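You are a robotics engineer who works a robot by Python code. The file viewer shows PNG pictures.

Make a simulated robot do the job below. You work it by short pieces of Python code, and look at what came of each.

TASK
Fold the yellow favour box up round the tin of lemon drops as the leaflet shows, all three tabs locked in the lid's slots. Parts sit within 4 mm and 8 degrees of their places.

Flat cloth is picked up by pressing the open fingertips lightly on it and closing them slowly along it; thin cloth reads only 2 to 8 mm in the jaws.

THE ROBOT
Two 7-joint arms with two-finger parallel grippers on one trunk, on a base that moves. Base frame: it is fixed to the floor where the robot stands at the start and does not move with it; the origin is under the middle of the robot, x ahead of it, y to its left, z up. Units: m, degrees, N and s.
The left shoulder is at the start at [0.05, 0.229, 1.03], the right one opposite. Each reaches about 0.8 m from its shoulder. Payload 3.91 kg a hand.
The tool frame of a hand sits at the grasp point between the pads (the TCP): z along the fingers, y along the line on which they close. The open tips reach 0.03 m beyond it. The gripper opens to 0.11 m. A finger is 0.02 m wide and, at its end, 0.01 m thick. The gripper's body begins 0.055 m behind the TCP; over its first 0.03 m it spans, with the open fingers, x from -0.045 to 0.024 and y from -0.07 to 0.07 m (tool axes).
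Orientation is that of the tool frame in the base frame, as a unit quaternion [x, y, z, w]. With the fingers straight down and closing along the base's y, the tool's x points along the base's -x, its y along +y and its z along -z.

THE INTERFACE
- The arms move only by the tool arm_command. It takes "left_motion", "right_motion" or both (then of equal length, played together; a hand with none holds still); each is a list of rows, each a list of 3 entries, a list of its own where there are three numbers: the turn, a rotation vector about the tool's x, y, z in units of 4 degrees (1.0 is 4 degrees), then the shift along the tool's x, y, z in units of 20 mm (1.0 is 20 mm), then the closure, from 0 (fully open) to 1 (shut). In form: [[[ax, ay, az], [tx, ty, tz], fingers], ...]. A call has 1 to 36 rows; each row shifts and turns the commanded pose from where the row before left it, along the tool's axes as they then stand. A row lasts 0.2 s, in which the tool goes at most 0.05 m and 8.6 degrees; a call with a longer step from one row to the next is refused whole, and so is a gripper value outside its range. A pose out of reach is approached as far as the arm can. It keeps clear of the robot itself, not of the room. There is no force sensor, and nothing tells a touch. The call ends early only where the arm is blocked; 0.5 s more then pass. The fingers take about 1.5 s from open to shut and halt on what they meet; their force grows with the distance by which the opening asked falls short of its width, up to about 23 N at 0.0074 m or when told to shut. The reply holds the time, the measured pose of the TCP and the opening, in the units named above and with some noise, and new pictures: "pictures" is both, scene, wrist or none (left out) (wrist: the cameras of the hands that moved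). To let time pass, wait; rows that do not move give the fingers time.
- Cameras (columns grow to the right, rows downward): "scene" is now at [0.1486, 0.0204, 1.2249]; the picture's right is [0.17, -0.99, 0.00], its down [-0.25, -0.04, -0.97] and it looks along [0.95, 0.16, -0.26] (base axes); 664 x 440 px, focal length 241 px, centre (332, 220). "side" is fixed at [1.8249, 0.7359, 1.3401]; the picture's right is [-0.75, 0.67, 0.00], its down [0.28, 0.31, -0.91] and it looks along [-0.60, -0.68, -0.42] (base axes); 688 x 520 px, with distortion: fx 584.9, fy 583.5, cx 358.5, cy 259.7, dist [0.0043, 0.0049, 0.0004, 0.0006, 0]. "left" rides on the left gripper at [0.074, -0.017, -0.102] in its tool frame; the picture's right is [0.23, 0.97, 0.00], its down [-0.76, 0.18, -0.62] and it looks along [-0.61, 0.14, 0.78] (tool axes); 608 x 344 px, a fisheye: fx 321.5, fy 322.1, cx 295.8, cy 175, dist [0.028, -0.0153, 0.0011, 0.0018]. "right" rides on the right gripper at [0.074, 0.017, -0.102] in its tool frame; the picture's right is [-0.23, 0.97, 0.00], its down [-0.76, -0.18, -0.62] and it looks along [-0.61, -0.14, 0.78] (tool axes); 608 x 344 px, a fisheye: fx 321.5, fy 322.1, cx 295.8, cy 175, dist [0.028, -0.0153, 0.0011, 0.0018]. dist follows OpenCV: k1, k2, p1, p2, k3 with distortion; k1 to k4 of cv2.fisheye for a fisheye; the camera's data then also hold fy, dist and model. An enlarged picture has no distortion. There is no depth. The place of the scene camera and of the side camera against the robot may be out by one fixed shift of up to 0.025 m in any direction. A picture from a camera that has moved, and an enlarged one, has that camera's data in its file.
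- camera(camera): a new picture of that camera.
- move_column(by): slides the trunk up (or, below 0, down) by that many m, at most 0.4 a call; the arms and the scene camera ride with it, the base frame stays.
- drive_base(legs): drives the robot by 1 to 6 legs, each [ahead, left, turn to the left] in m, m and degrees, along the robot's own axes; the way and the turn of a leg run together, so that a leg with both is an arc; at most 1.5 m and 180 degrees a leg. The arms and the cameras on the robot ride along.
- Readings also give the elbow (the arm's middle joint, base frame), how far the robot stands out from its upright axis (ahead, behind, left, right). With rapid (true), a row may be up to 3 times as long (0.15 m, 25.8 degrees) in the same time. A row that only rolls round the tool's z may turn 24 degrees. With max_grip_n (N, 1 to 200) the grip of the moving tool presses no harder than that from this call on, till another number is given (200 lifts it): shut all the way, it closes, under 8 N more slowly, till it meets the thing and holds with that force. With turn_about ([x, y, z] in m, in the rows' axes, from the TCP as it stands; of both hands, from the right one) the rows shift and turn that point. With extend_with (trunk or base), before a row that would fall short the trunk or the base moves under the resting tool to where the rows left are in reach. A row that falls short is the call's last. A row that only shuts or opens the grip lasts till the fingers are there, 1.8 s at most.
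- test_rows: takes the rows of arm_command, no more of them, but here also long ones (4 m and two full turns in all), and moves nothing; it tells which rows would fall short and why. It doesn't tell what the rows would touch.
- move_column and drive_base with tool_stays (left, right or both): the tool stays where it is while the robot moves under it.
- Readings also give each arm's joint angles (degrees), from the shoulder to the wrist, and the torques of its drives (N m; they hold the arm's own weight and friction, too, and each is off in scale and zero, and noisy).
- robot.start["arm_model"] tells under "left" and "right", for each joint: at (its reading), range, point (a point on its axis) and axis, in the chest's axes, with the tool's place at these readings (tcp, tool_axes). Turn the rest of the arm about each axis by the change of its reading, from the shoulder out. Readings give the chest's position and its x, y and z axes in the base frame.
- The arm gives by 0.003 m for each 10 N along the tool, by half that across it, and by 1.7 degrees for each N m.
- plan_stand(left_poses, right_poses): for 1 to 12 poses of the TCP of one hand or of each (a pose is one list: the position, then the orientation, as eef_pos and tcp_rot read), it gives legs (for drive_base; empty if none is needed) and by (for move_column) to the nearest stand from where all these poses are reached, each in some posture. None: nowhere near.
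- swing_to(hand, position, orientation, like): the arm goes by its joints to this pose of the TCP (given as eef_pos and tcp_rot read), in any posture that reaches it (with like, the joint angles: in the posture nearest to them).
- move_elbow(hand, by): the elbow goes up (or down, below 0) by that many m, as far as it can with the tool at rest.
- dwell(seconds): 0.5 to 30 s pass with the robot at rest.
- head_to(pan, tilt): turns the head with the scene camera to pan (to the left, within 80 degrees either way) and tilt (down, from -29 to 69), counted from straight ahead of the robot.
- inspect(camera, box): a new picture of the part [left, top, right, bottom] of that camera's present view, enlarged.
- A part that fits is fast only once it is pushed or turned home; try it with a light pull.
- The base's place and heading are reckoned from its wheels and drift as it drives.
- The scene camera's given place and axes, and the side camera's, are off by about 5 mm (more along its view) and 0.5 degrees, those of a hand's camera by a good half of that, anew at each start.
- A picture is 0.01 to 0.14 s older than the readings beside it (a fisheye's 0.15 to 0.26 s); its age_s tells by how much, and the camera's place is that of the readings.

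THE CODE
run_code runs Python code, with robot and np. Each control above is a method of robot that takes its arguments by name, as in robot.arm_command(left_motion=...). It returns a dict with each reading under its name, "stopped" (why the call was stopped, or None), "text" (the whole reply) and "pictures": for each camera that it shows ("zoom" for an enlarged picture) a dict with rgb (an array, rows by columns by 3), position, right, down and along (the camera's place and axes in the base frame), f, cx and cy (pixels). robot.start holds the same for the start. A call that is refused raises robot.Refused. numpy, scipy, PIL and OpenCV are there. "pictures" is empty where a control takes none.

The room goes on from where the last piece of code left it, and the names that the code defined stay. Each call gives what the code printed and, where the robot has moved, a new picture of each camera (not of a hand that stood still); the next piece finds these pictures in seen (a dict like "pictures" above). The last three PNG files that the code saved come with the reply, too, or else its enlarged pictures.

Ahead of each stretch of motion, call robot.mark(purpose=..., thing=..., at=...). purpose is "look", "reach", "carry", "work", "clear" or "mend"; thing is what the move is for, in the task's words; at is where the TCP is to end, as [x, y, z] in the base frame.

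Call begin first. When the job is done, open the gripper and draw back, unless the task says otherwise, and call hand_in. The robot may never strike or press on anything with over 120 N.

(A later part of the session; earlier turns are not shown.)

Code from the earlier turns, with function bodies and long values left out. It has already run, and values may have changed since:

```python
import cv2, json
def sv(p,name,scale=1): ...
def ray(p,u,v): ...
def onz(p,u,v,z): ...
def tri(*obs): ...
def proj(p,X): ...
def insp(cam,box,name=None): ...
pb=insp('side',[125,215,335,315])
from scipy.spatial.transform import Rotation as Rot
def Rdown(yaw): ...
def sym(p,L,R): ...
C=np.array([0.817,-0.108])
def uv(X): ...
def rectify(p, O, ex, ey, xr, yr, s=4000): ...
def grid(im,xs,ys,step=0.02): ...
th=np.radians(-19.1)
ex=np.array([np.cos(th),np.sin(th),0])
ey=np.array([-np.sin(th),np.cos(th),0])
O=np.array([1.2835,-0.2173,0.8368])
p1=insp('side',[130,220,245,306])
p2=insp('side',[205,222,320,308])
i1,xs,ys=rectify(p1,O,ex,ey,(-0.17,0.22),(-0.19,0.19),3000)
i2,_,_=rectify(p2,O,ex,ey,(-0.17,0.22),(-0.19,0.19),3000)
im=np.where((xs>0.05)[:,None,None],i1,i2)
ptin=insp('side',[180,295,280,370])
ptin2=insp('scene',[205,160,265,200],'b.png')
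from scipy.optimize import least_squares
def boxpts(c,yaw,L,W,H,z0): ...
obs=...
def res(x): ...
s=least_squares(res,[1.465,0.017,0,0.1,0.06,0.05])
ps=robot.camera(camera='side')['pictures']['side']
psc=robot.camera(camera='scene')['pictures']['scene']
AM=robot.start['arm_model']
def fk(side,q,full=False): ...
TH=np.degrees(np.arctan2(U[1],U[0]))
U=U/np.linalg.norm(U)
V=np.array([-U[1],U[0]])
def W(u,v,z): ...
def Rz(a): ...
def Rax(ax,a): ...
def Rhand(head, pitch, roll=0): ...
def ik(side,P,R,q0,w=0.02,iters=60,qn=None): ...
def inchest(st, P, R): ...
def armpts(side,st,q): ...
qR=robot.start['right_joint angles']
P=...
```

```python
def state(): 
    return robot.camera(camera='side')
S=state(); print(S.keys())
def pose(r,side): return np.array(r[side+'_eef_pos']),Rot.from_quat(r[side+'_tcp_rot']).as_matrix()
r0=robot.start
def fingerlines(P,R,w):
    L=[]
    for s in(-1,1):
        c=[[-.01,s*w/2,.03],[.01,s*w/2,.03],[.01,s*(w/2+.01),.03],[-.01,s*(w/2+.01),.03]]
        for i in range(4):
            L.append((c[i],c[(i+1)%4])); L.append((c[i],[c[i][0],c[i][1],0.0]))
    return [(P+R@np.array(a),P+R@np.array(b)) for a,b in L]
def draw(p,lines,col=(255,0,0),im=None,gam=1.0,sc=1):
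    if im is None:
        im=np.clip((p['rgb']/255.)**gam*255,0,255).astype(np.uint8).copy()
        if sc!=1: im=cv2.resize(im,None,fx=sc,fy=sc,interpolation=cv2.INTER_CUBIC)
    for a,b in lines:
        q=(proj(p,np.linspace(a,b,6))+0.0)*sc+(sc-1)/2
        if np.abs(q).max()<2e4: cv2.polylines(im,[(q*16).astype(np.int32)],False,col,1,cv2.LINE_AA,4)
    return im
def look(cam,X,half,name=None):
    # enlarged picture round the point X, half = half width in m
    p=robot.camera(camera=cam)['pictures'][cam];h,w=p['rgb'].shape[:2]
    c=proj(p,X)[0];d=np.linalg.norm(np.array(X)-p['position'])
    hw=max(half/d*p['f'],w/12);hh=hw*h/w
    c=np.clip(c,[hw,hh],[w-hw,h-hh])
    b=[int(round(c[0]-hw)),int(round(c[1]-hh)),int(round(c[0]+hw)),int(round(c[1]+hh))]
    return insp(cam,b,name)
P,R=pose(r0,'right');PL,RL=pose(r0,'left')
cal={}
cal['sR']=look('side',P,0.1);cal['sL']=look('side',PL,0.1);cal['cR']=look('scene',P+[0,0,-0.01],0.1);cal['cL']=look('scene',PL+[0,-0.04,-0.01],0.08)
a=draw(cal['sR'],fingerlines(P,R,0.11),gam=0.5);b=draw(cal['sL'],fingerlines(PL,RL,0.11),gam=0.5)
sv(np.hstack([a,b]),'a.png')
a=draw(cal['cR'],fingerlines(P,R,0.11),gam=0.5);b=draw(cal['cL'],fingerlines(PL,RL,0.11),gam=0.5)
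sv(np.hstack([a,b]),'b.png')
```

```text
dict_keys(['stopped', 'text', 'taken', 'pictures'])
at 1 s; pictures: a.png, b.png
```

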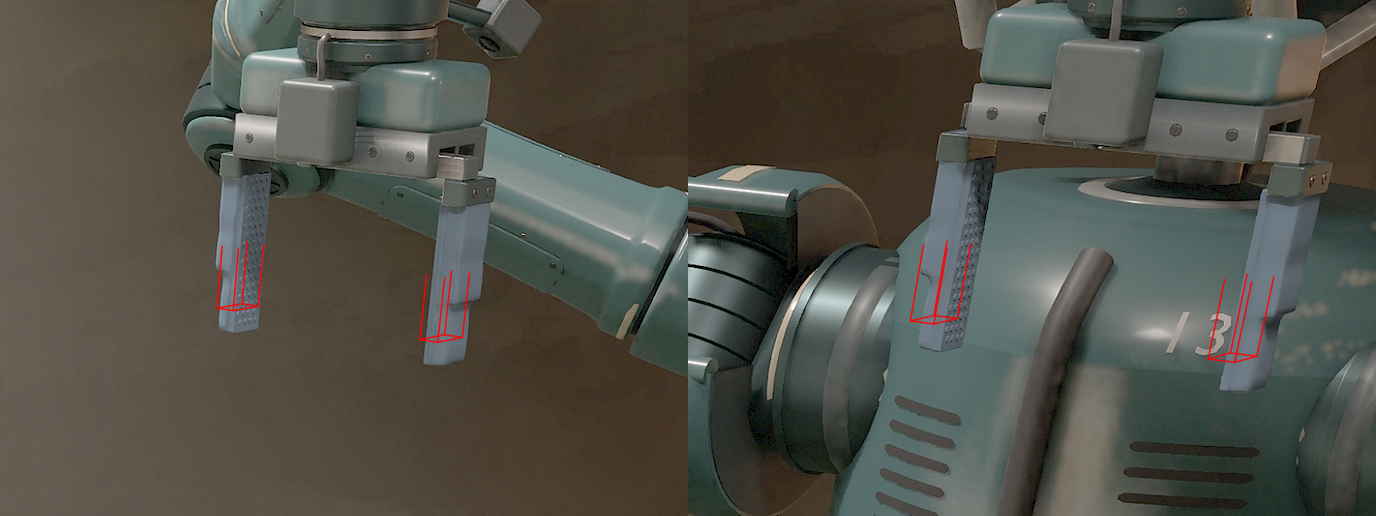

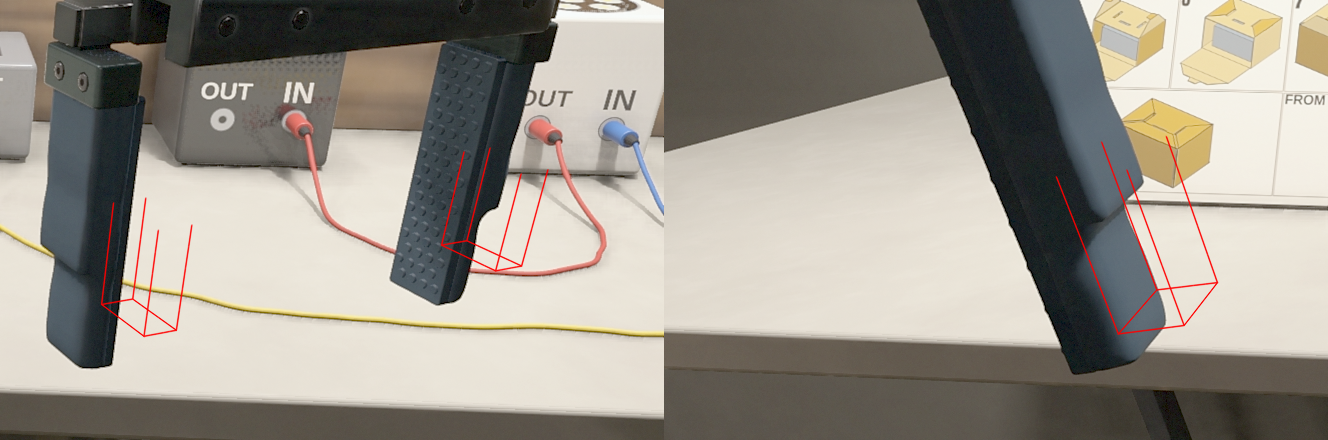

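```python
def adj(p,d,rv=(0,0,0)):
    q=dict(p);Rm=Rot.from_rotvec(rv).as_matrix()
    q['position']=np.array(p['position'])+d
    for k in('right','down','along'): q[k]=Rm@np.array(p[k])
    return q
obsS=[('cR',P+R@[-.01,-.055,.03],(391,281)),('cR',P+R@[.01,-.055,.03],(441,304)),('cR',P+R@[.01,.055,.03],(112,367)),('cL',PL+RL@[.01,-.055,.03],(408,375))]
s=least_squares(lambda x:np.concatenate([proj(adj(cal[k],x),X)[0]-np.array(o) for k,X,o in obsS]),[0,0,0]);print('scene shift',s.x,s.fun.round(1)); dsc=s.x
for k in('sR','sL'):
    PP,RR=(P,R) if k=='sR' else (PL,RL)
    print(k,proj(cal[k],[PP+RR@[-.01,-.055,.03],PP+RR@[.01,-.055,.03],PP+RR@[-.01,.055,.03]]).round(), proj(adj(cal[k],dsc),[PP+RR@[-.01,-.055,.03],PP+RR@[.01,-.055,.03],PP+RR@[-.01,.055,.03]]).round())
hr=[look('right',P+R@[0,s*.055,.02],0.02) for s in(-1,1)];hl=[look('left',PL+RL@[0,s*.055,.02],0.02) for s in(-1,1)]
sv(np.vstack([np.hstack([draw(h,fingerlines(P,R,0.11),gam=0.5) for h in hr]),np.hstack([draw(h,fingerlines(PL,RL,0.11),gam=0.5) for h in hl])]),'a.png')
print({k:v for k,v in hr[0].items() if k!='rgb'})
```

```text
scene shift [-0.006  -0.0122  0.0109] [-3.7 -5.9 -3.  -2.1  6.6 -3.6 -0.5  7.3]
sR [[233. 310.]
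 [258. 306.]
 [419. 339.]] [[243. 337.]
 [268. 333.]
 [431. 368.]]
sL [[245. 323.]
 [269. 318.]
 [520. 359.]] [[262. 356.]
 [286. 351.]
 [539. 393.]]
{'position': array([ 0.3165, -0.2722,  1.1846]), 'right': array([ 0.2275,  0.9738, -0.0008]), 'down': array([ 0.7614, -0.1774,  0.6235]), 'along': array([ 0.607 , -0.1425, -0.7819]), 'f': 1699.0, 'cx': 927.4, 'cy': 381.6, 'age_s': 0.222}
at 1 s; pictures: a.png
```

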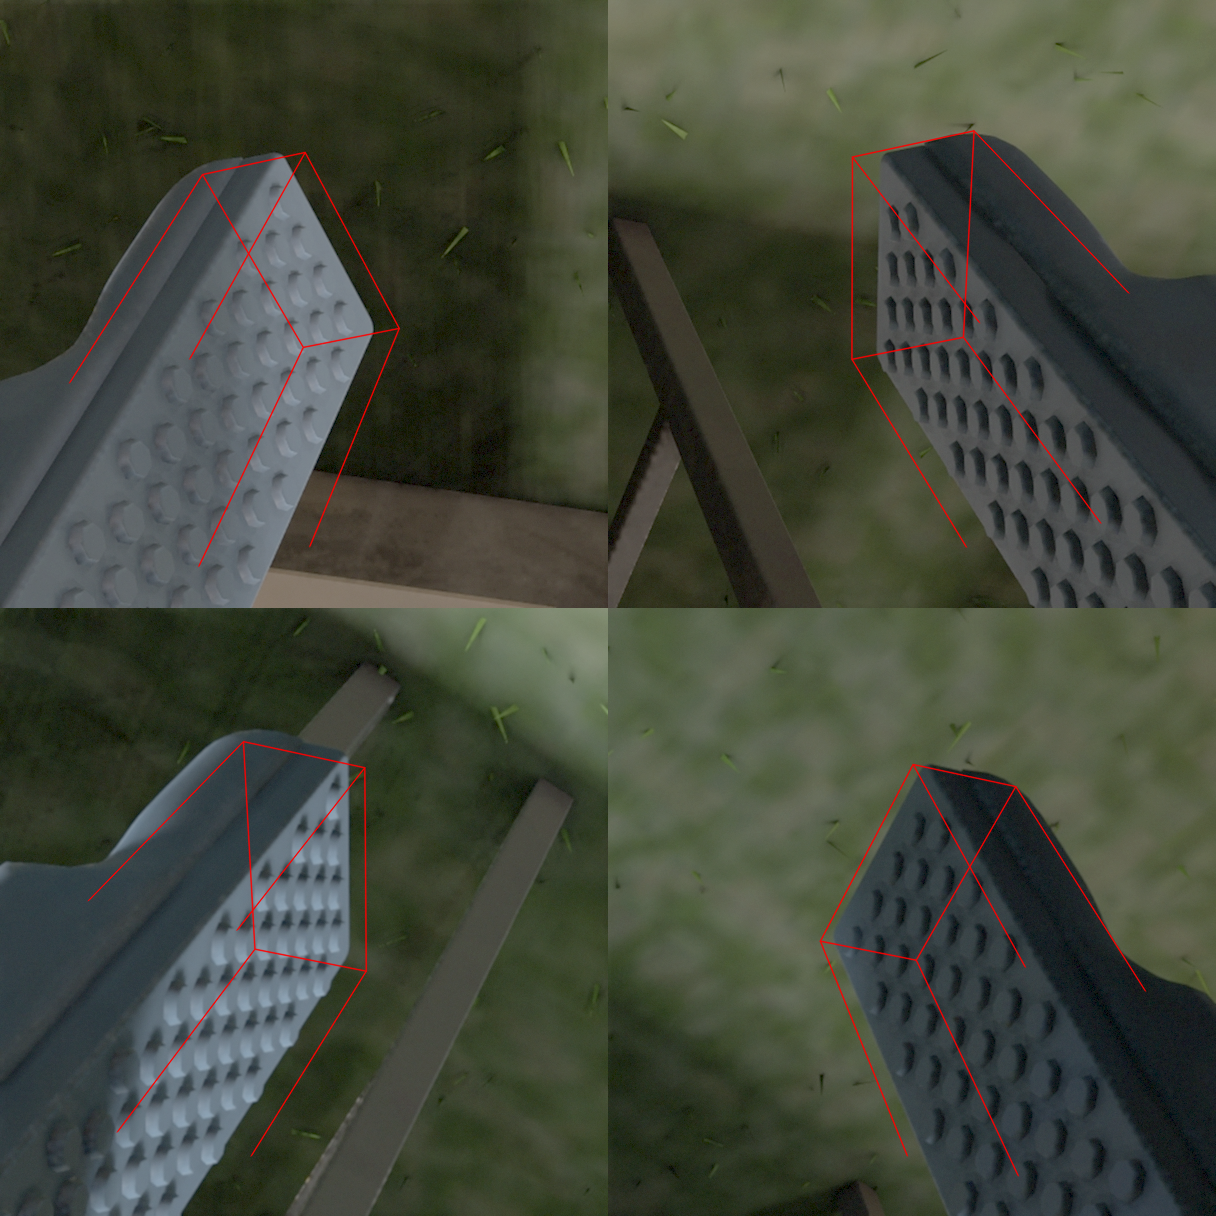

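```python
def handfit(hs,PP,RR,ob):
    def f(x):
        return np.concatenate([proj(adj(hs[i],RR@x),PP+RR@np.array(X))[0]-np.array(o) for i,X,o in ob])
    s=least_squares(f,[0,0,0]);print(s.x,s.fun.round(1));return s.x
w2=0.0557
HC={'right':handfit(hr,P,R,[(0,[.01,-w2,.03],(281,152)),(0,[-.01,-w2,.03],(375,329)),(1,[.01,w2,.03],(274,155)),(1,[-.01,w2,.03],(269,362))]),
    'left':handfit(hl,PL,RL,[(0,[.01,-w2,.03],(348,147)),(0,[-.01,-w2,.03],(350,349)),(1,[.01,w2,.03],(311,158)),(1,[-.01,w2,.03],(225,330))])}
C=np.array([0.817,-0.108])+np.array([-0.005,-0.011])
st=(-0.22,0.27,35,1.03)
g=W(st[0],st[1],0);hd=TH+st[2];print(g,hd)
# a leg is an arc: undo the half turn
a=np.radians(hd);d=Rz(-hd/2)@(g-np.array([-0.001,0.0024,0]));k=(a/2)/np.sin(a/2)
leg=[float(d[0]*k),float(d[1]*k),float(hd-0.1)];print(leg)
robot.mark(purpose='reach',thing='tin of lemon drops',at=list(g+Rz(hd)@P))
r=robot.drive_base(legs=[leg]);print(r['text'])
```

```text
[-0.0019 -0.0005  0.0036] [-0.7  3.8  3.6  6.8 -2.3 -5.9 -0.2 -4.1]
[-0.001   0.0004  0.0008] [-0.6  1.4  0.3  5.7  4.1 -6.7 -4.1 -0.3]
[0.7236 0.2179 0.    ] 10.53707310785531
[0.7423271239388841, 0.1482317971893893, 10.43707310785531]
t: 5.7
left_eef_pos: [1.0946, 0.408, 1.1337]
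left_tcp_rot: [-0.095, 0.995, 0.0, 0.0]
left_grip_width: 0.11
left_joint angles: [123.4, 29.2, -80.3, 87.5, -59.3, 115.2, -112.0]
left_joint torques: [10.8, -1.18, 4.73, -2.34, -0.09, -0.02, -0.09]
left_elbow: [0.9357, 0.6212, 1.1877]
right_eef_pos: [1.1654, 0.0015, 1.0845]
right_tcp_rot: [-0.095, 0.995, 0.0, 0.0]
right_grip_width: 0.11
right_joint angles: [125.8, 57.2, -90.3, 99.8, -64.0, 115.2, -131.5]
right_joint torques: [7.47, -3.01, 6.45, -2.53, -0.08, 0.06, -0.05]
right_elbow: [1.0114, -0.219, 1.1396]
trunk travel left (down, up): [-0.25, 0.253]
robot x, y, heading: [0.7263, 0.2104, 10.8]
stands out: [0.444, 0.295, 0.429, 0.541]
chest position: [0.727, 0.213, 1.0308]
chest axes: [[0.9822, 0.1879, -0.0002], [-0.1879, 0.9822, -0.0001], [0.0001, 0.0001, 1.0]]
head pan, tilt: [-19.9, 24.9]
at 6 s; pictures: scene, right, left, side
```

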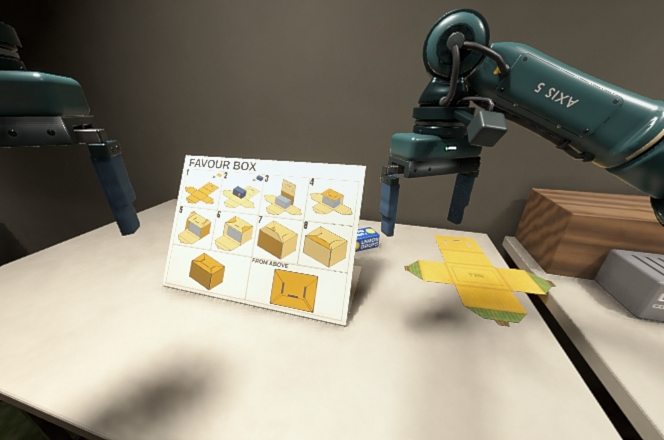

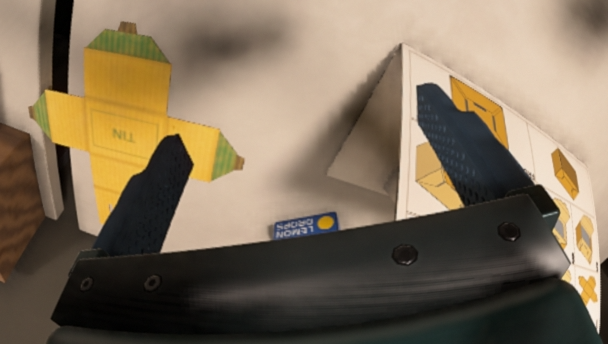

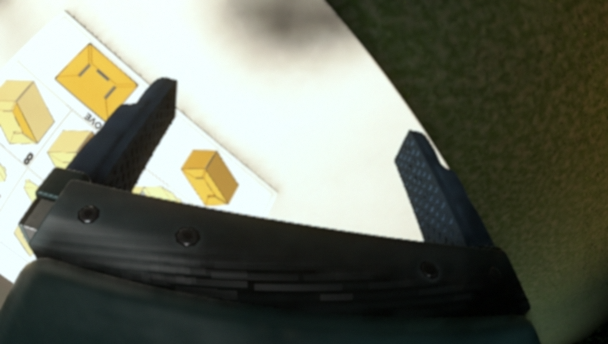

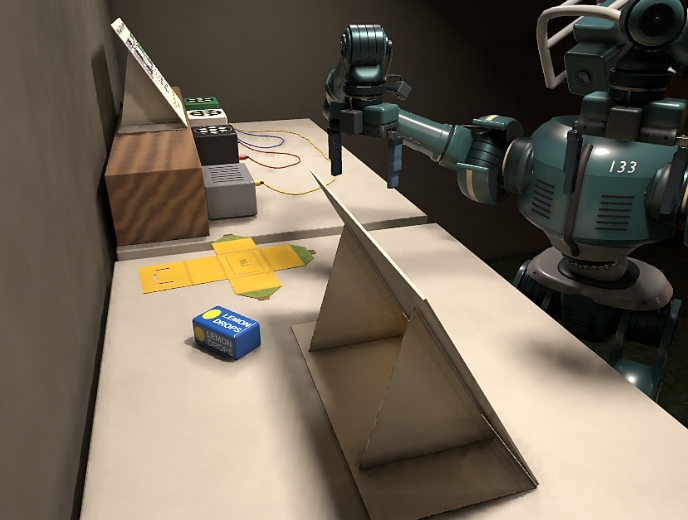

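```python
rr=r
a=insp('scene',[165,205,275,278]);b=insp('scene',[250,215,360,288]);c=insp('scene',[245,250,355,323]);d=insp('scene',[255,160,365,233])
sv(np.vstack([np.hstack([a['rgb'],b['rgb']]),np.hstack([d['rgb'],c['rgb']])]),'a.png')
bs=insp('scene',[398,225,563,334]);sv(bs,'b.png',2)
bh=insp('right',[20,10,250,240]);sv(bh,'c.png',2);print(bh['rgb'].shape)
```

```text
(608, 608, 3)
at 6 s; pictures: a.png, b.png, c.png
```

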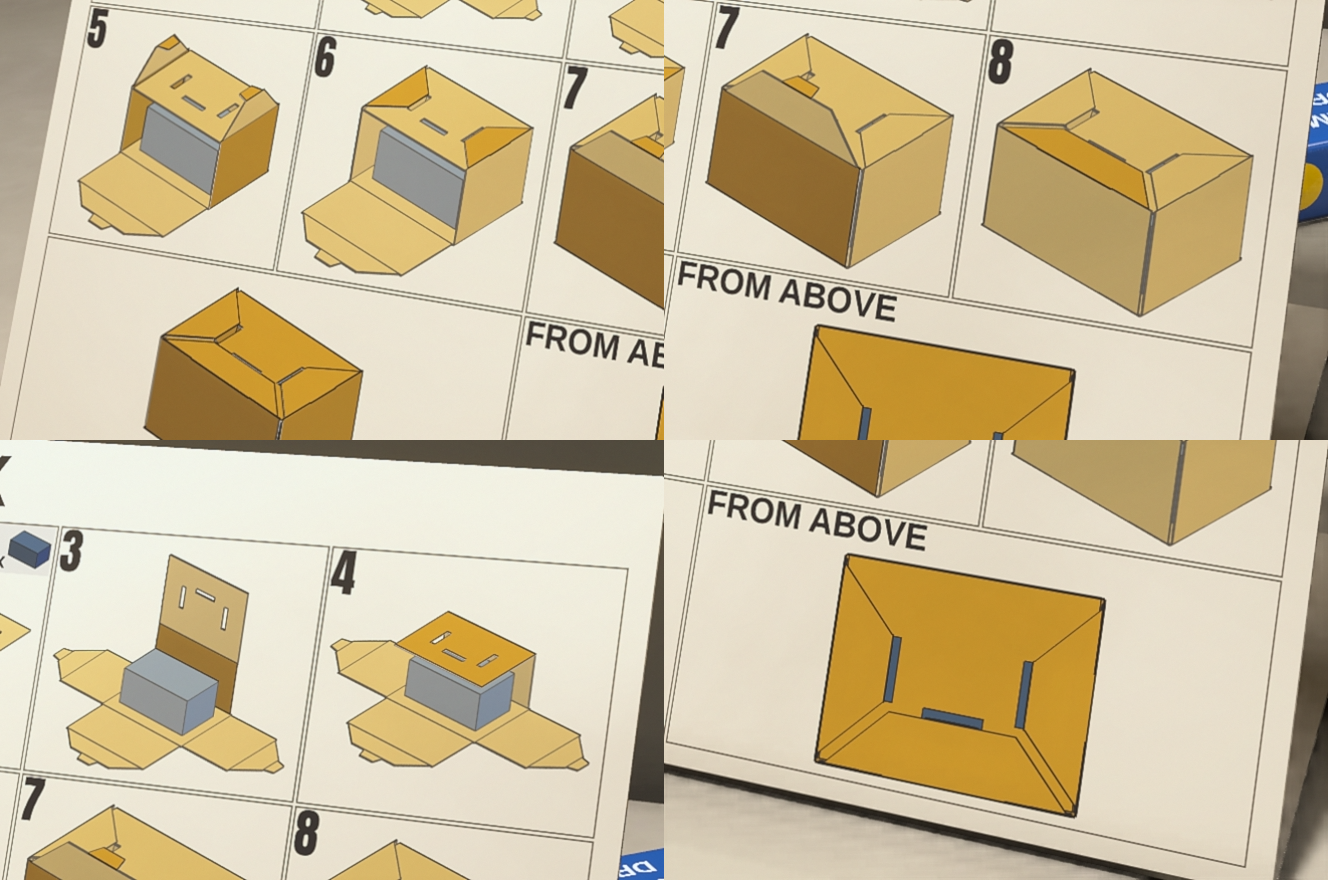

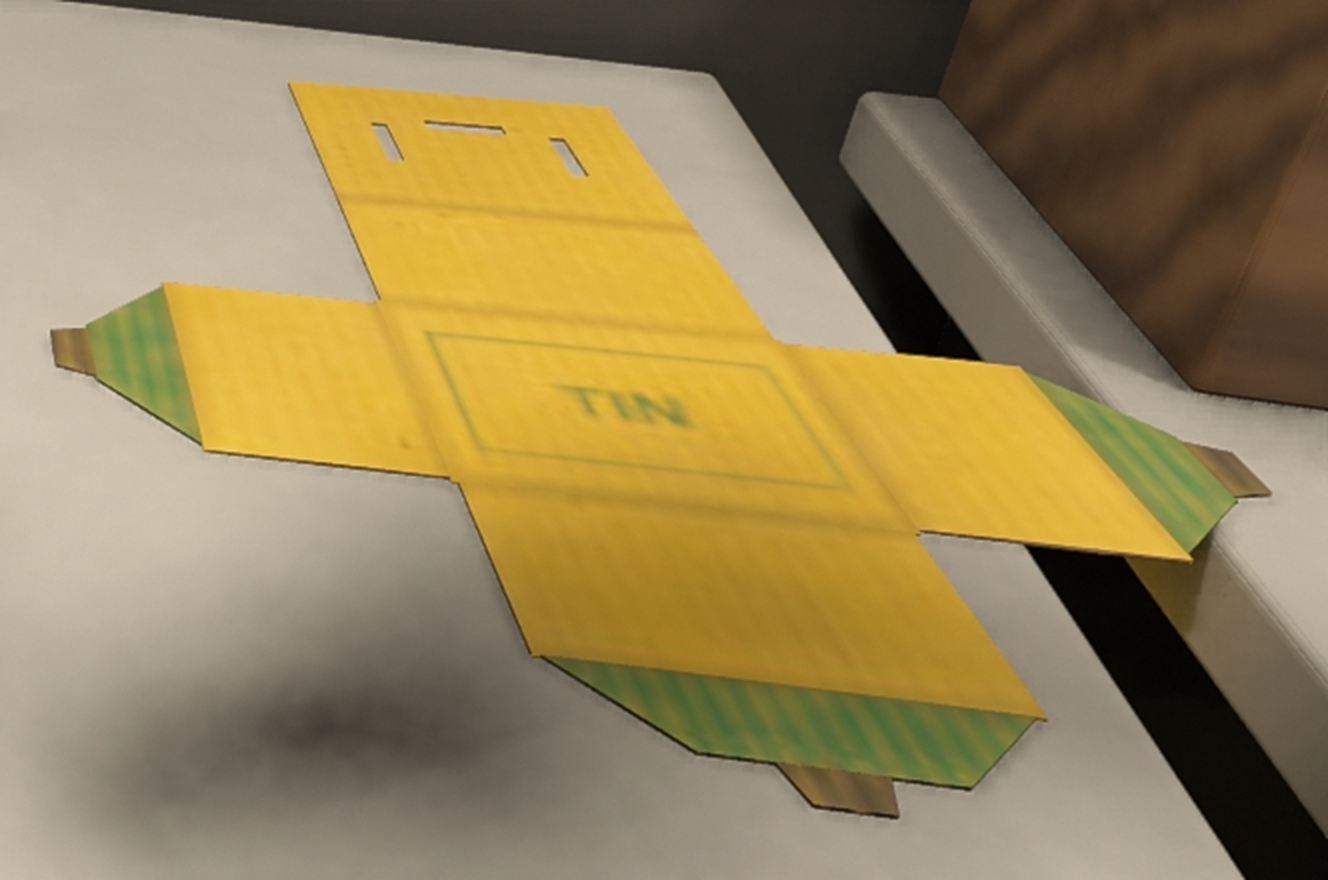

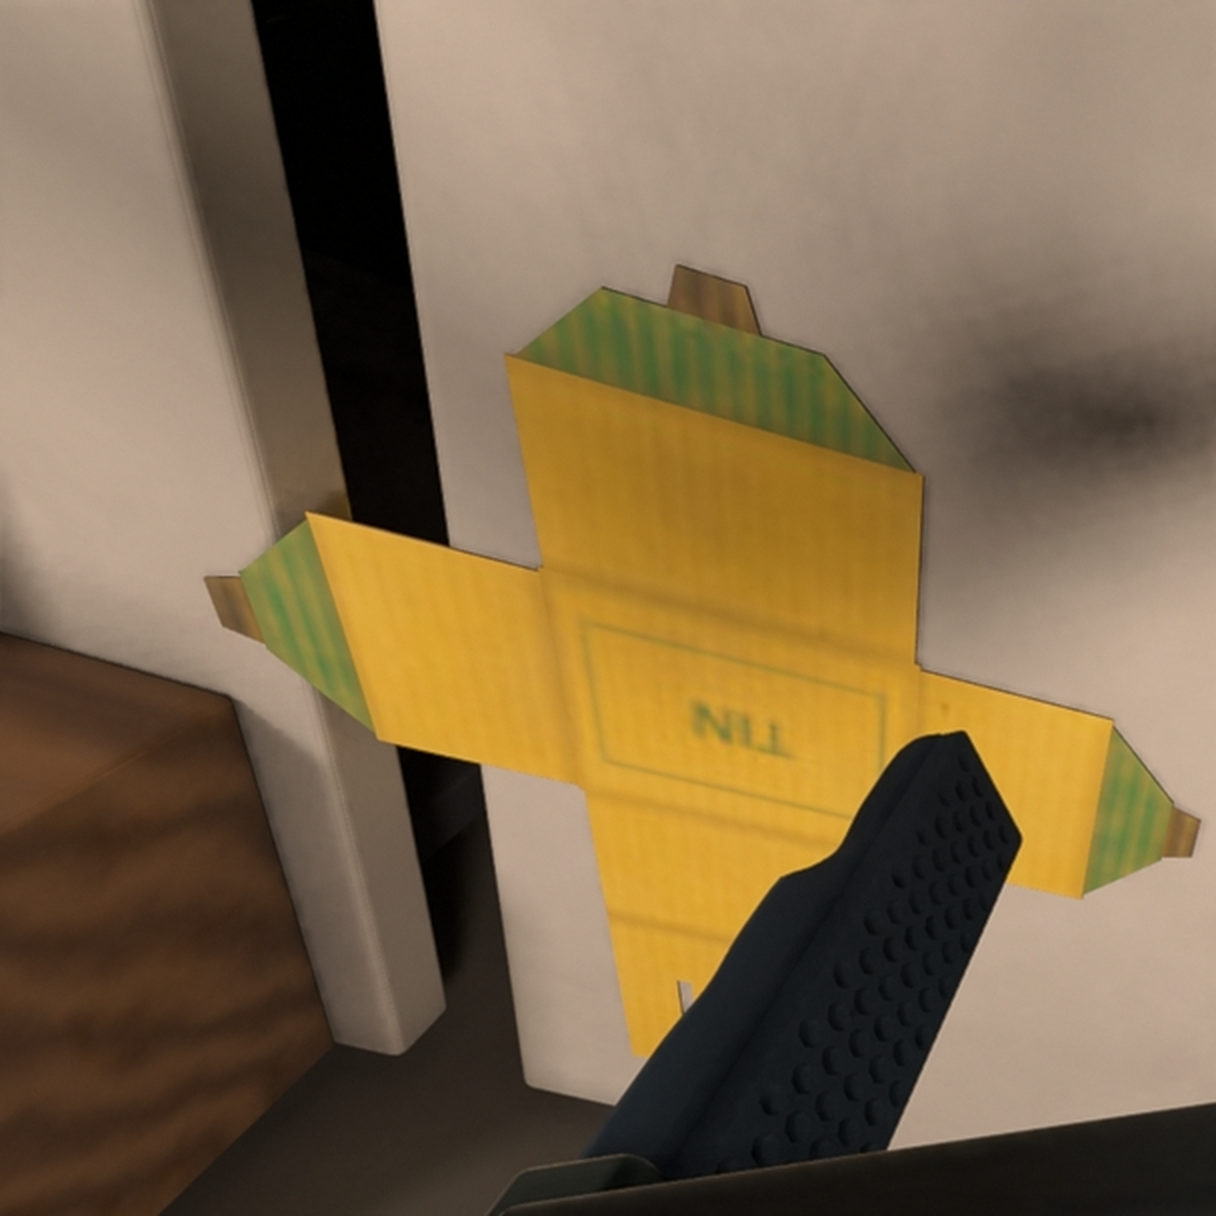

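```python
P,R=pose(rr,'right');PL,RL=pose(rr,'left')
cal2={'sR':look('side',P+[0,0,-0.02],0.1),'sL':look('side',PL+[0,0,-0.02],0.1)}
sv(np.hstack([draw(adj(cal2['sR'],dsc),fingerlines(P,R,0.1114),gam=0.6,sc=1),draw(adj(cal2['sL'],dsc),fingerlines(PL,RL,0.1114),gam=0.6,sc=1)]),'a.png')
BP={'lidL':(200.1,59),'lidR':(200.1,-59),'LF':(43.7,128.6),'LN':(-43.7,128.6),'RF':(43.7,-128.6),'RN':(-43.7,-128.6),'FL':(-112.6,59),'FR':(-112.6,-59)}
h2=lambda u,v:((u-0.5)/2,(v-0.5)/2)
ob_sc={'lidL':h2(290,82),'lidR':h2(608,106),'LF':h2(164,282),'LN':h2(204,449),'RF':h2(1021,366),'RN':h2(1194,559),'FL':h2(533,654),'FR':h2(1047,717)}
ob_h={'lidR':h2(635,1056),'LF':h2(1084,898),'LN':h2(1112,719),'RF':h2(377,739),'RN':h2(306,513),'FL':h2(922,475),'FR':h2(505,354)}
ob_sd={'lidL':(57,350),'lidR':(45,266),'FR':(538,190),'FL':(592,259),'LN':(514,326),'LF':(366,354),'RF':(284,186.5),'RN':(414,168)}
def bpt(x,k): return np.array(x[:3])+Rz(x[3])@np.array([*BP[k],0])*x[4]/1000
bhc=adj(bh,R@HC['right'])
def f(x):
    o=[]
    for k,v in ob_h.items(): o+=list((proj(bhc,bpt(x,k))[0]-v))
    return np.array(o+[(x[4]-1)*1e4])
s=least_squares(f,[1.28,-0.23,0.846,-19,1]);print('hand only',s.x,s.fun.round(1))
for nm,p_,ob in(('scene',adj(bs,Rz(10.8)@dsc),ob_sc),('side',adj(pb,dsc),ob_sd)):
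    s=least_squares(lambda x:np.r_[np.concatenate([proj(p_,bpt(x,k))[0]-v for k,v in ob.items()]),(x[4]-1)*1e4],[1.28,-0.23,0.846,-19,1]);print(nm,s.x,s.fun.round(1))
```

```text
hand only [  1.2818  -0.229    0.8465 -19.2      1.    ] [ 0.  -1.4 -0.4 -0.9  1.3 -0.3  0.2  0.3 -1.  -0.1  0.6  0.6 -0.7  1.2  0. ]
scene [  1.2839  -0.2342   0.8448 -19.3434   1.    ] [-0.2 -0.9  0.1 -0.1 -0.3  0.2  0.7  0.5  0.3  0.2 -0.2  0.2 -0.2 -0.3 -0.1  0.  -0. ]
side [  1.2751  -0.2367   0.8472 -19.2321   1.    ] [ 1.8  0.2 -0.2  0.3  0.6 -0.7  0.7  0.   1.1  0.5 -2.9  0.   0.   0.1 -1.1 -0.5 -0. ]
at 6 s; pictures: a.png
```

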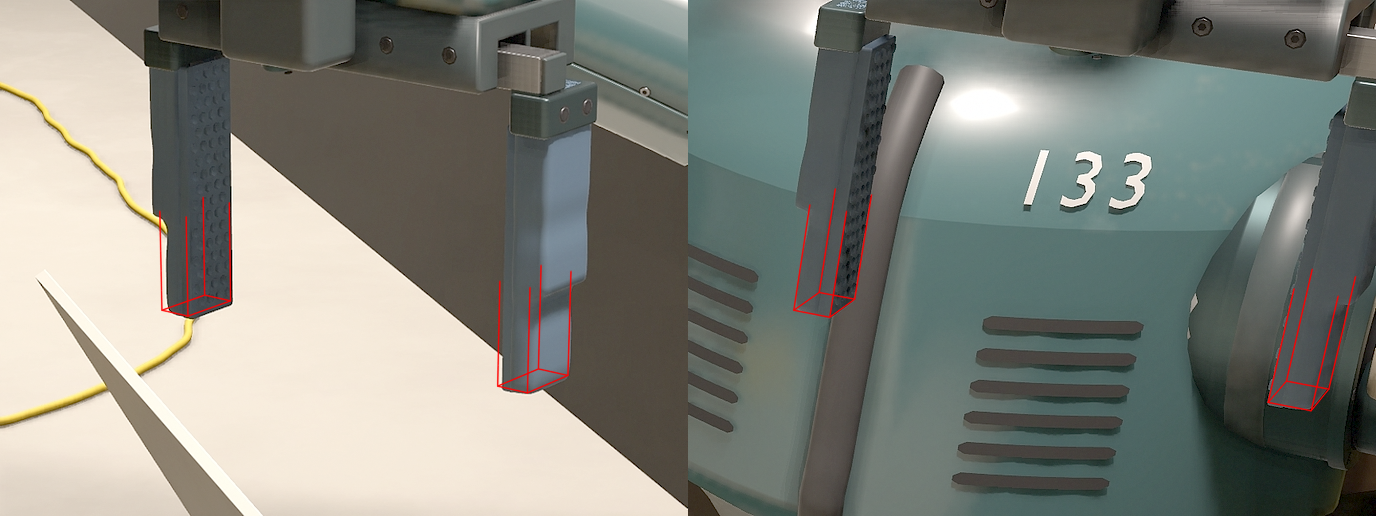

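```python
from scipy.interpolate import PchipInterpolator
from scipy.spatial.transform import Slerp
ZT=0.8450
LAST=rr
def rows_from(P0,R0,path):
    rows=[];p=np.array(P0);Rm=np.array(R0)
    for Pn,Rn,g in path:
        a=Rot.from_matrix(Rm.T@Rn).as_rotvec(degrees=True)/4;t=Rm.T@(np.array(Pn)-p)/0.02
        rows.append([[float(v) for v in a],[float(v) for v in t],float(g)]);p=np.array(Pn);Rm=np.array(Rn)
    return rows
def sample(fn,vmax=0.04,amax=8.0,n=None,ease=True):
    # fn(s)->(P,R,g), s in 0..1 ; even steps with a soft start and end
    S=np.linspace(0,1,401);F=[fn(s) for s in S]
    c=[0]
    for a,b in zip(F[:-1],F[1:]):
        c.append(c[-1]+max(np.linalg.norm(b[0]-a[0])/vmax,np.degrees(Rot.from_matrix(a[1].T@b[1]).magnitude())/amax,1e-9))
    c=np.array(c)
    if n is None: n=int(np.ceil(c[-1]+(1 if ease else 0)))
    w=np.ones(n)
    if ease and n>2: w[0]=w[-1]=0.5
    t=np.cumsum(w)/w.sum()*c[-1]
    return [fn(float(np.interp(x,c,S))) for x in t]
def through(keys):
    # keys: list of (s,P,R,g); smooth position, piecewise slerp orientation
    s=[k[0] for k in keys];pi=PchipInterpolator(s,np.array([k[1] for k in keys]));sl=Slerp(s,Rot.from_matrix([k[2] for k in keys]))
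    return lambda t:(pi(t),sl(min(max(t,s[0]),s[-1])).as_matrix(),float(np.interp(t,s,[k[3] for k in keys])))
def handcloud(side,w):
    c=[]
    for s in(-1,1):
        for z in(0.03,0.01,-0.02,-0.05):
            for x in(-.01,.01):
                for y in(w/2,w/2+(0.01 if z>0.005 else 0.016)): c.append([x,s*y,z])
    for z in(-0.055,-0.085,-0.115):
        for x in(-0.024,0.024):
            for y in np.linspace(-.07,.07,8): c.append([x,y,z])
        for y in(-0.025,0,0.025): c.append([-0.045,y,z])
    cy=0.017 if side=='right' else -0.017
    for d in np.array(np.meshgrid([-1,1],[-1,1],[-1,1])).reshape(3,-1).T: c.append(np.array([0.083,cy+0.002*np.sign(cy),-0.115])+0.018*d)
    for a in np.arange(0,6.28,0.5):
        for z in(-0.14,-0.19,-0.23): c.append([0.045*np.cos(a),0.045*np.sin(a),z])
    return np.array(c)
LEAF=np.array([W(0.253+0.136*t,v,0.845+0.268*t) for t in np.linspace(0,1,28) for v in np.linspace(0.362,0.79,30)]+[W(0.43-0.08*t,v,0.845+0.19*t) for t in np.linspace(0,1,20) for v in(0.41,0.44)])
from scipy.spatial import cKDTree
LT=cKDTree(LEAF)
def stand(r):
    c=np.array(r['chest position']);x=uv(c);return (x[0],x[1],r['robot x, y, heading'][2]-TH,c[2])
def check(side,path,st=None,q=None,verbose=True):
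    st=st or stand(LAST);q=np.array(LAST[side+'_joint angles'] if q is None else q);out=[]
    for i,(Pp,Rp,g) in enumerate(path):
        q,e,a=ik(side,*inchest(st,Pp,Rp),q,iters=25)
        cl=Pp+handcloud(side,0.11*(1-g))@Rp.T
        ap=armpts(side,st,q);fa=np.linspace(W(*ap[1]),W(*ap[2]),12)
        U_=np.array([uv(c) for c in cl]);on=U_[U_[:,0]>-0.003]
        out.append((i,q.round(),e,a,LT.query(cl)[0].min(),LT.query(fa)[0].min()-0.05,(on[:,2].min()-ZT) if len(on) else 9,ap[1]))
        if verbose and(i%3==0 or i==len(path)-1 or e>0.002 or a>1): print('%d %s err %.3f %.1f leaf hand %.3f arm %.3f table %.3f elbow %s'%out[-1])
    return q
def test(side,path,**k):
    P0,R0=pose(LAST,side);print(robot.test_rows(**{side+'_motion':rows_from(P0,R0,path)},**k)['text'])
CMD={}
def go(side,path,start=None,**k):
    global LAST
    P0,R0=start or pose(LAST,side)
    rows=rows_from(P0,R0,path);assert len(rows)<=36,len(rows)
    LAST=robot.arm_command(**{side+'_motion':rows},**k);CMD[side]=(np.array(path[-1][0]),np.array(path[-1][1]))
    P1,R1=pose(LAST,side)
    print(side,'rows',len(rows),'stopped',LAST['stopped'],'t',LAST['t'],'P',P1,'err mm',((P1-path[-1][0])*1000).round(1),'deg',Rot.from_matrix(R1@path[-1][1].T).as_rotvec(degrees=True).round(1),'w',LAST[side+'_grip_width'],'q',LAST[side+'_joint angles'])
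    return LAST
print(uv(onz(adj(ps,dsc),309,351,ZT+0.002)))
TIN=np.array([1.460,0.011,ZT]);TY=12.9
Rg=Rhand(TY,60,180);Pg=TIN+[0,0,0.028]-0.015*Rg[:,2];Ppre=Pg+[0,0,0.055];print(Pg)
pi=PchipInterpolator([0,0.5,0.8,1],np.array([P,[1.27,-0.095,1.06],[1.40,-0.05,0.99],Ppre]))
fn=lambda s:(pi(s),Rhand(10.8+(TY-10.8)*s,90-30*s,180*s),0.)
path=sample(fn);check('right',path);test('right',path)
```

```text
[0.4157 0.437  0.847 ]
[1.4527 0.0093 0.886 ]
0 [ 132.   58.  -98.  100.  -63.  113. -130.] err 0.000 0.0 leaf hand 0.109 arm 0.178 table 0.209 elbow [ 0.2156 -0.0189  1.1487]
3 [ 134.   64. -101.   99.  -68.  112. -115.] err 0.000 0.0 leaf hand 0.088 arm 0.189 table 0.204 elbow [ 0.2068 -0.0445  1.1364]
6 [ 132.   66. -100.   95.  -74.  109.  -99.] err 0.000 0.0 leaf hand 0.092 arm 0.190 table 0.193 elbow [ 0.2067 -0.0526  1.1238]
9 [128.  66. -98.  91. -79. 105. -81.] err 0.000 0.0 leaf hand 0.099 arm 0.183 table 0.179 elbow [ 0.2115 -0.0494  1.1161]
12 [122.  64. -96.  86. -83.  99. -61.] err 0.000 0.0 leaf hand 0.073 arm 0.164 table 0.162 elbow [ 0.2207 -0.0365  1.111 ]
15 [114.  58. -94.  77. -87.  90. -41.] err 0.000 0.0 leaf hand 0.051 arm 0.119 table 0.130 elbow [ 0.2393 -0.0015  1.1033]
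18 [106.  51. -91.  68. -91.  81. -19.] err 0.000 0.0 leaf hand 0.050 arm 0.076 table 0.098 elbow [0.2555 0.0401 1.0884]
21 [100.  45. -89.  63. -95.  73.   5.] err 0.000 0.0 leaf hand 0.047 arm 0.040 table 0.075 elbow [0.2643 0.0757 1.0714]
23 [ 97.  42. -88.  61. -98.  70.  18.] err 0.000 0.0 leaf hand 0.034 arm 0.026 table 0.065 elbow [0.2668 0.0937 1.0623]
every row is in reach
at 6 s; pictures: scene, side
```

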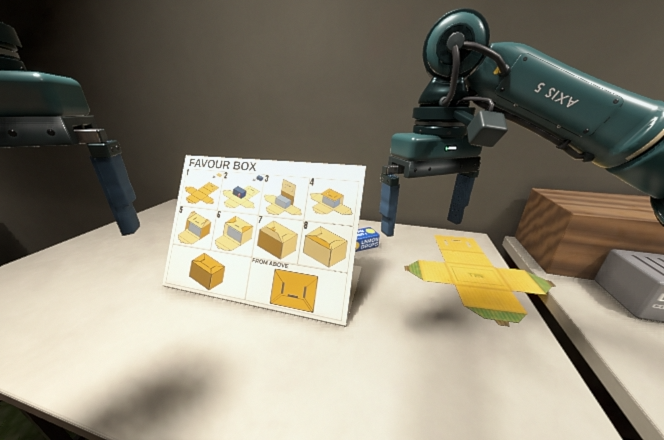

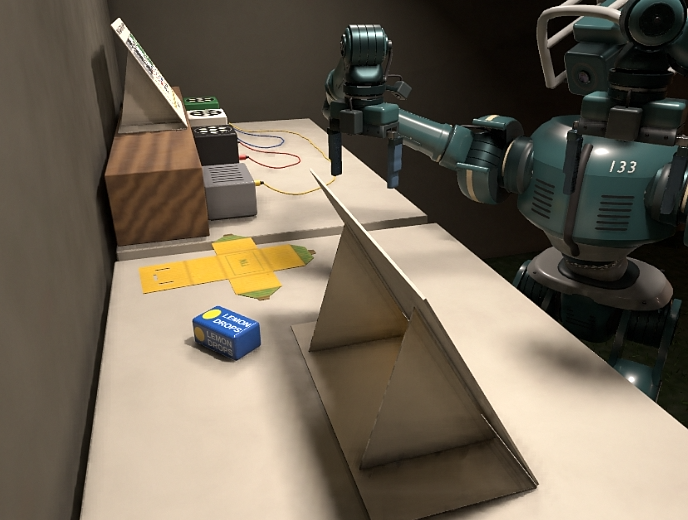

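```python
PIT=52
Rg=Rhand(TY,PIT,180);Pg=TIN+[0,0,0.0385]-0.015*np.cos(np.radians(PIT))*np.array([np.cos(np.radians(TY)),np.sin(np.radians(TY)),0]);print(Pg)
Ppre=Pg+[-0.005,-0.025,0.062]
pi=PchipInterpolator([0,0.5,0.8,1],np.array([P,[1.27,-0.105,1.06],[1.395,-0.07,0.99],Ppre]))
fn=lambda s:(pi(s),Rhand(10.8+(TY-10.8)*s,90-(90-PIT)*s,180*s),0.)
path=sample(fn);q=check('right',path)
check('right',[(Pg+[0,0,0.04],Rg,0),(Pg,Rg,0)],q=q)
robot.mark(purpose='reach',thing='tin of lemon drops',at=list(Pg))
r=go('right',path);print(uv(np.array(r['right_elbow'])))
```

```text
[1.451  0.0089 0.8835]
0 [ 132.   58.  -98.  100.  -63.  112. -130.] err 0.000 0.0 leaf hand 0.109 arm 0.179 table 0.209 elbow [ 0.2155 -0.0193  1.1484]
3 [ 134.   64. -100.   99.  -69.  111. -116.] err 0.000 0.0 leaf hand 0.089 arm 0.192 table 0.203 elbow [ 0.206  -0.0479  1.1332]
6 [ 131.   68.  -98.   97.  -76.  108. -100.] err 0.000 0.0 leaf hand 0.097 arm 0.198 table 0.191 elbow [ 0.2046 -0.0594  1.117 ]
9 [126.  69. -95.  93. -82. 103. -82.] err 0.000 0.0 leaf hand 0.110 arm 0.194 table 0.175 elbow [ 0.2079 -0.0599  1.106 ]
12 [120.  68. -92.  89. -86.  96. -62.] err 0.000 0.0 leaf hand 0.085 arm 0.177 table 0.158 elbow [ 0.2157 -0.051   1.0986]
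15 [112.  63. -90.  83. -91.  86. -40.] err 0.000 0.0 leaf hand 0.061 arm 0.135 table 0.125 elbow [ 0.2325 -0.0248  1.0888]
18 [103.  58. -87.  76. -95.  76. -18.] err 0.000 0.0 leaf hand 0.072 arm 0.096 table 0.095 elbow [0.2483 0.0065 1.0736]
21 [  97.   53.  -86.   72. -100.   67.    8.] err 0.000 0.0 leaf hand 0.066 arm 0.061 table 0.077 elbow [0.2585 0.034  1.0575]
23 [  95.   50.  -85.   71. -103.   63.   22.] err 0.000 0.0 leaf hand 0.051 arm 0.045 table 0.071 elbow [0.2623 0.0483 1.0494]
0 [  93.   47.  -86.   71. -105.   61.   25.] err 0.000 0.0 leaf hand 0.028 arm 0.029 table 0.049 elbow [0.2654 0.0643 1.0423]
1 [  88.   48.  -87.   72. -108.   57.   27.] err 0.000 0.0 leaf hand 0.037 arm 0.044 table 0.009 elbow [0.2653 0.0625 1.026 ]
right rows 24 stopped None t 11.0 P [ 1.4463 -0.0158  0.9442] err mm [ 0.3  0.3 -1.3] deg [-0.  -0.2 -0. ] w 0.11 q [107.4, 49.3, -107.0, 71.6, -92.2, 54.4, 23.1]
[0.2582 0.0483 1.0896]
at 11 s; pictures: scene, right, side
```

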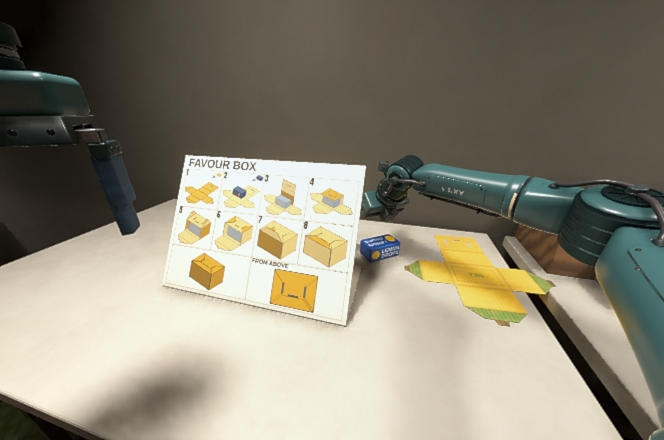

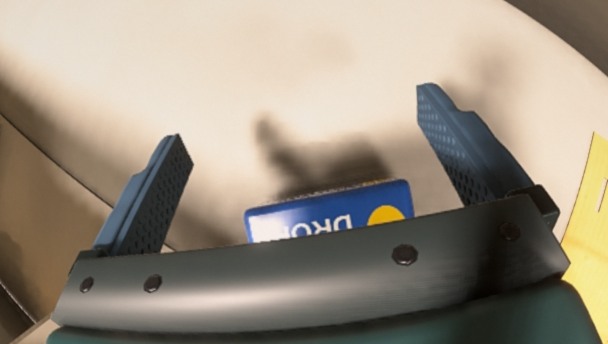

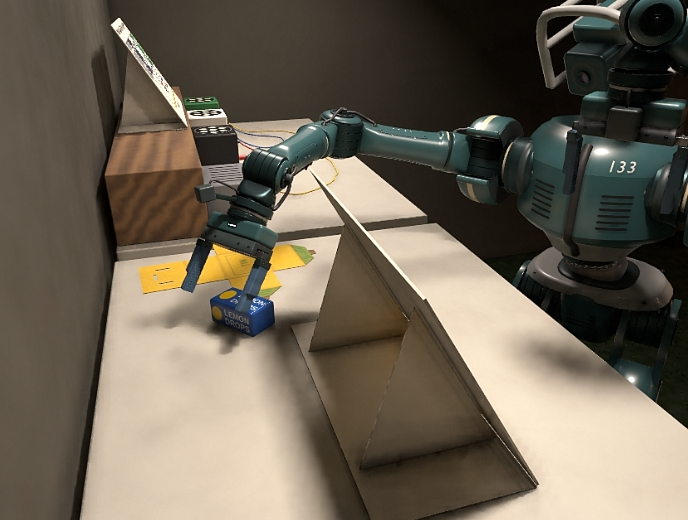

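```python
t1=insp('side',[190,270,305,356],'a.png')
t2=insp('scene',[330,212,440,285],'b.png')
t3=insp('right',[220,150,440,270]);sv(t3,'c.png',2);print(t3['rgb'].shape)
print(r['text'])
```

```text
(608, 608, 3)
t: 11.0
left_eef_pos: [1.0948, 0.408, 1.1338]
left_tcp_rot: [-0.095, 0.995, 0.0, 0.0]
left_grip_width: 0.11
left_joint angles: [123.4, 29.2, -80.3, 87.4, -59.2, 115.2, -112.0]
left_joint torques: [11.03, -1.35, 4.68, -3.03, -0.04, -0.06, -0.13]
left_elbow: [0.9357, 0.6212, 1.1877]
right_eef_pos: [1.4463, -0.0158, 0.9442]
right_tcp_rot: [0.939, 0.106, 0.325, -0.036]
right_grip_width: 0.11
right_joint angles: [107.4, 49.3, -107.0, 71.6, -92.2, 54.4, 23.1]
right_joint torques: [11.39, -1.43, 8.02, -1.32, -0.31, -0.42, -0.09]
right_elbow: [1.067, -0.1819, 1.0896]
right joints allow a turn about the tool's z of: [150.0, -190.0]
trunk travel left (down, up): [-0.25, 0.253]
robot x, y, heading: [0.7267, 0.2105, 10.8]
stands out: [0.692, 0.295, 0.429, 0.517]
chest position: [0.7272, 0.213, 1.0306]
chest axes: [[0.9822, 0.1879, 0.0], [-0.1879, 0.9822, 0.0], [0.0, 0.0, 1.0]]
head pan, tilt: [-19.9, 24.9]
at 11 s; pictures: a.png, b.png, c.png
```

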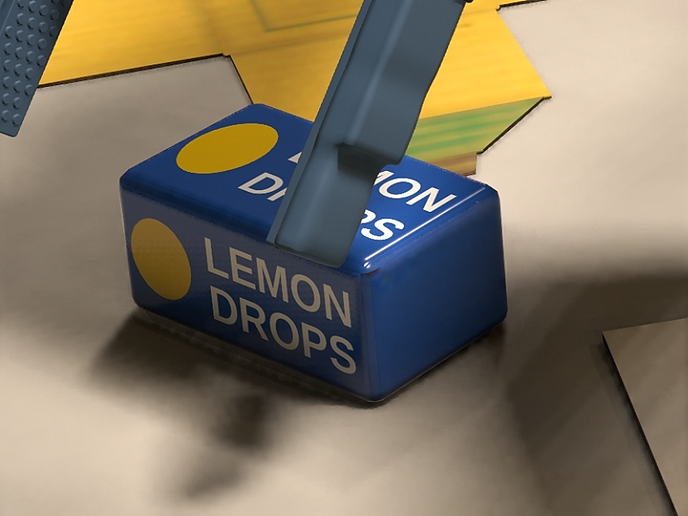

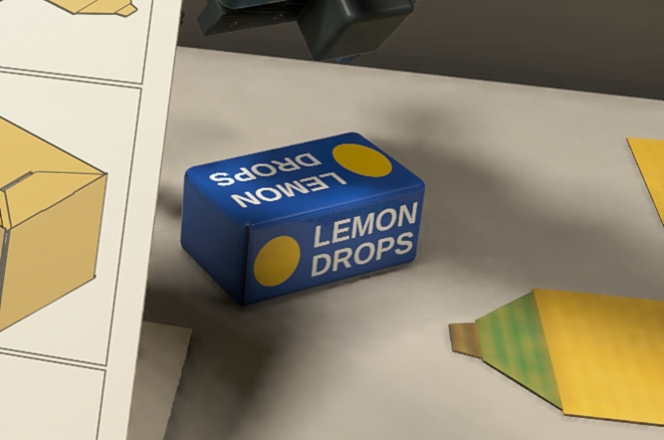

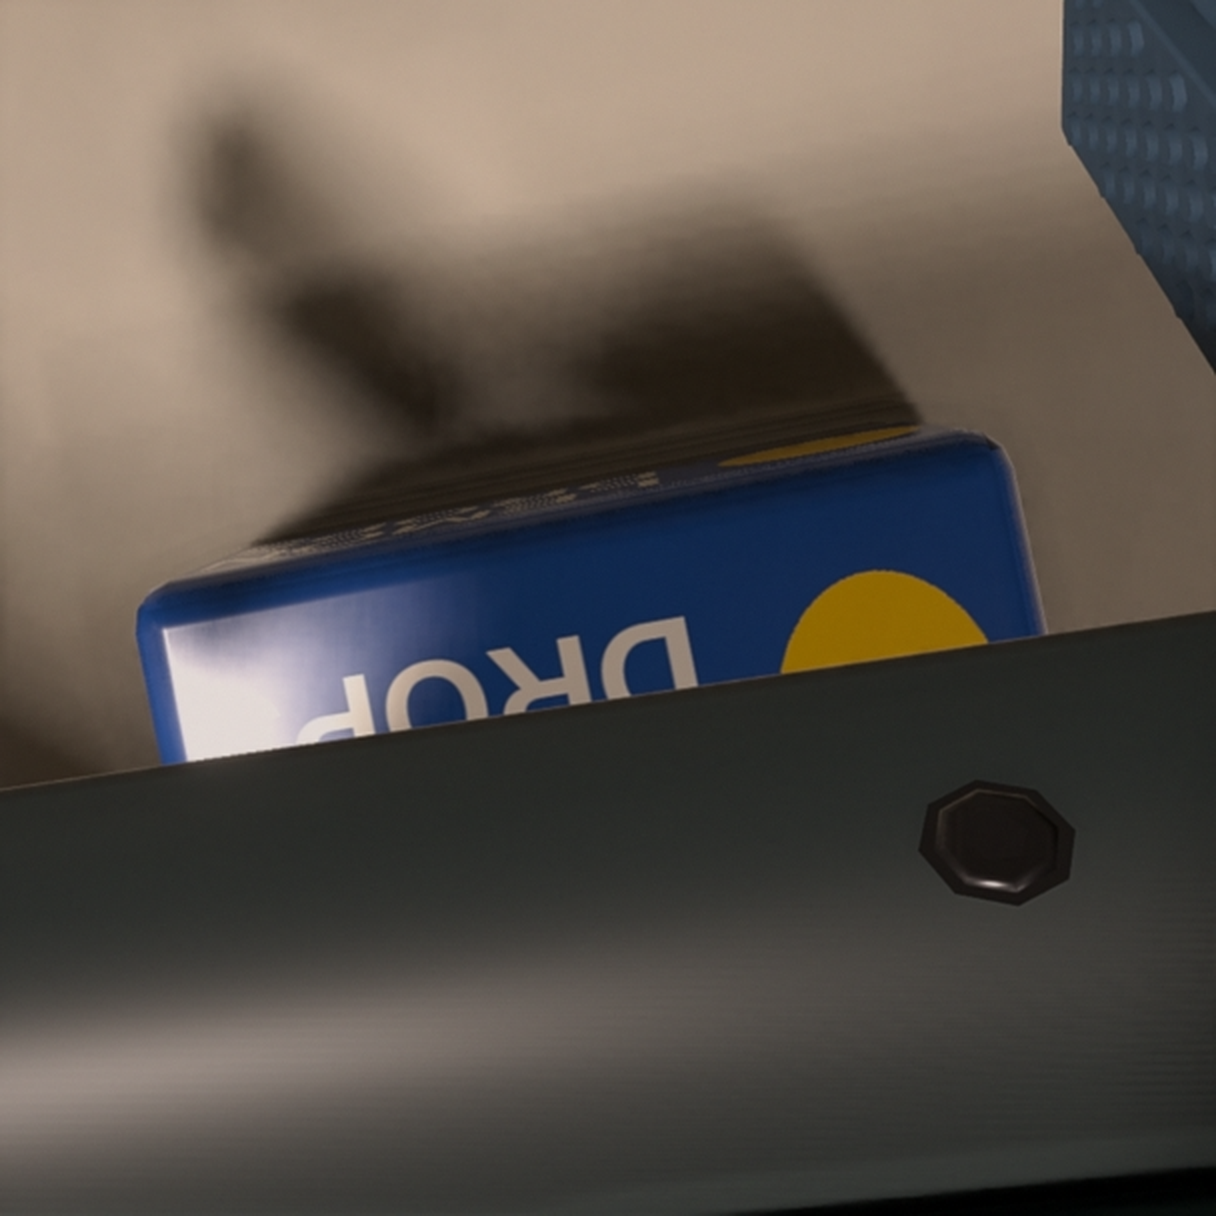

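```python
P,R=pose(LAST,'right')
dS=Rz(10.8)@dsc+np.array([-0.0021,0.0052,0.0012]); dD=dsc+np.array([0.0067,0.0077,-0.001])
t1c=adj(t1,dD);t2c=adj(t2,dS);t3c=adj(t3,R@HC['right'])
o1={(1,-1,1):(116,180),(-1,-1,1):(256,100),(-1,1,1):(501,186),(1,1,1):(367,276),(1,-1,0):(132,306),(1,1,0):(377,406),(-1,1,0):(510,319)}
o2={(1,1,1):(184,165),(1,-1,1):(358,129),(-1,-1,1):(427,180),(-1,1,1):(246,223),(1,1,0):(180,247),(-1,1,0):(243,306),(-1,-1,0):(415,262)}
def tinres(x,p_,ob):
    B=boxpts(x[:2],x[2],x[3],x[4],x[5],ZT);return np.concatenate([proj(p_,B[k])[0]-np.array(v) for k,v in ob.items()])
for p_,ob in((t1c,o1),(t2c,o2)):
    s=least_squares(tinres,[1.42,-0.02,12,.093,.054,.042],args=(p_,ob));print(s.x,np.abs(s.fun).max())
for u_,v_ in(h2(132,590),h2(1000,428)): print(onz(t3c,u_,v_,ZT+0.041))
a=onz(t3c,*h2(132,590),ZT+0.041);b=onz(t3c,*h2(1000,428),ZT+0.041);d=(a-b)/np.linalg.norm(a-b)
print(np.linalg.norm(a-b),np.degrees(np.arctan2(-d[0],d[1])),(a+b)/2-0.027*np.array([d[1],-d[0],0]))
```

```text
[ 1.4064 -0.0288 14.8779  0.0929  0.0544  0.0411] 3.8219653883014644
[ 1.4105 -0.0286 13.7928  0.0932  0.0534  0.0431] 2.8005894656296277
[1.4178 0.0226 0.886 ]
[ 1.4405 -0.0703  0.886 ]
0.0956057714997634 13.765194060607426 [ 1.4029 -0.0303  0.886 ]
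at 11 s; pictures: none, as the robot has not moved
```

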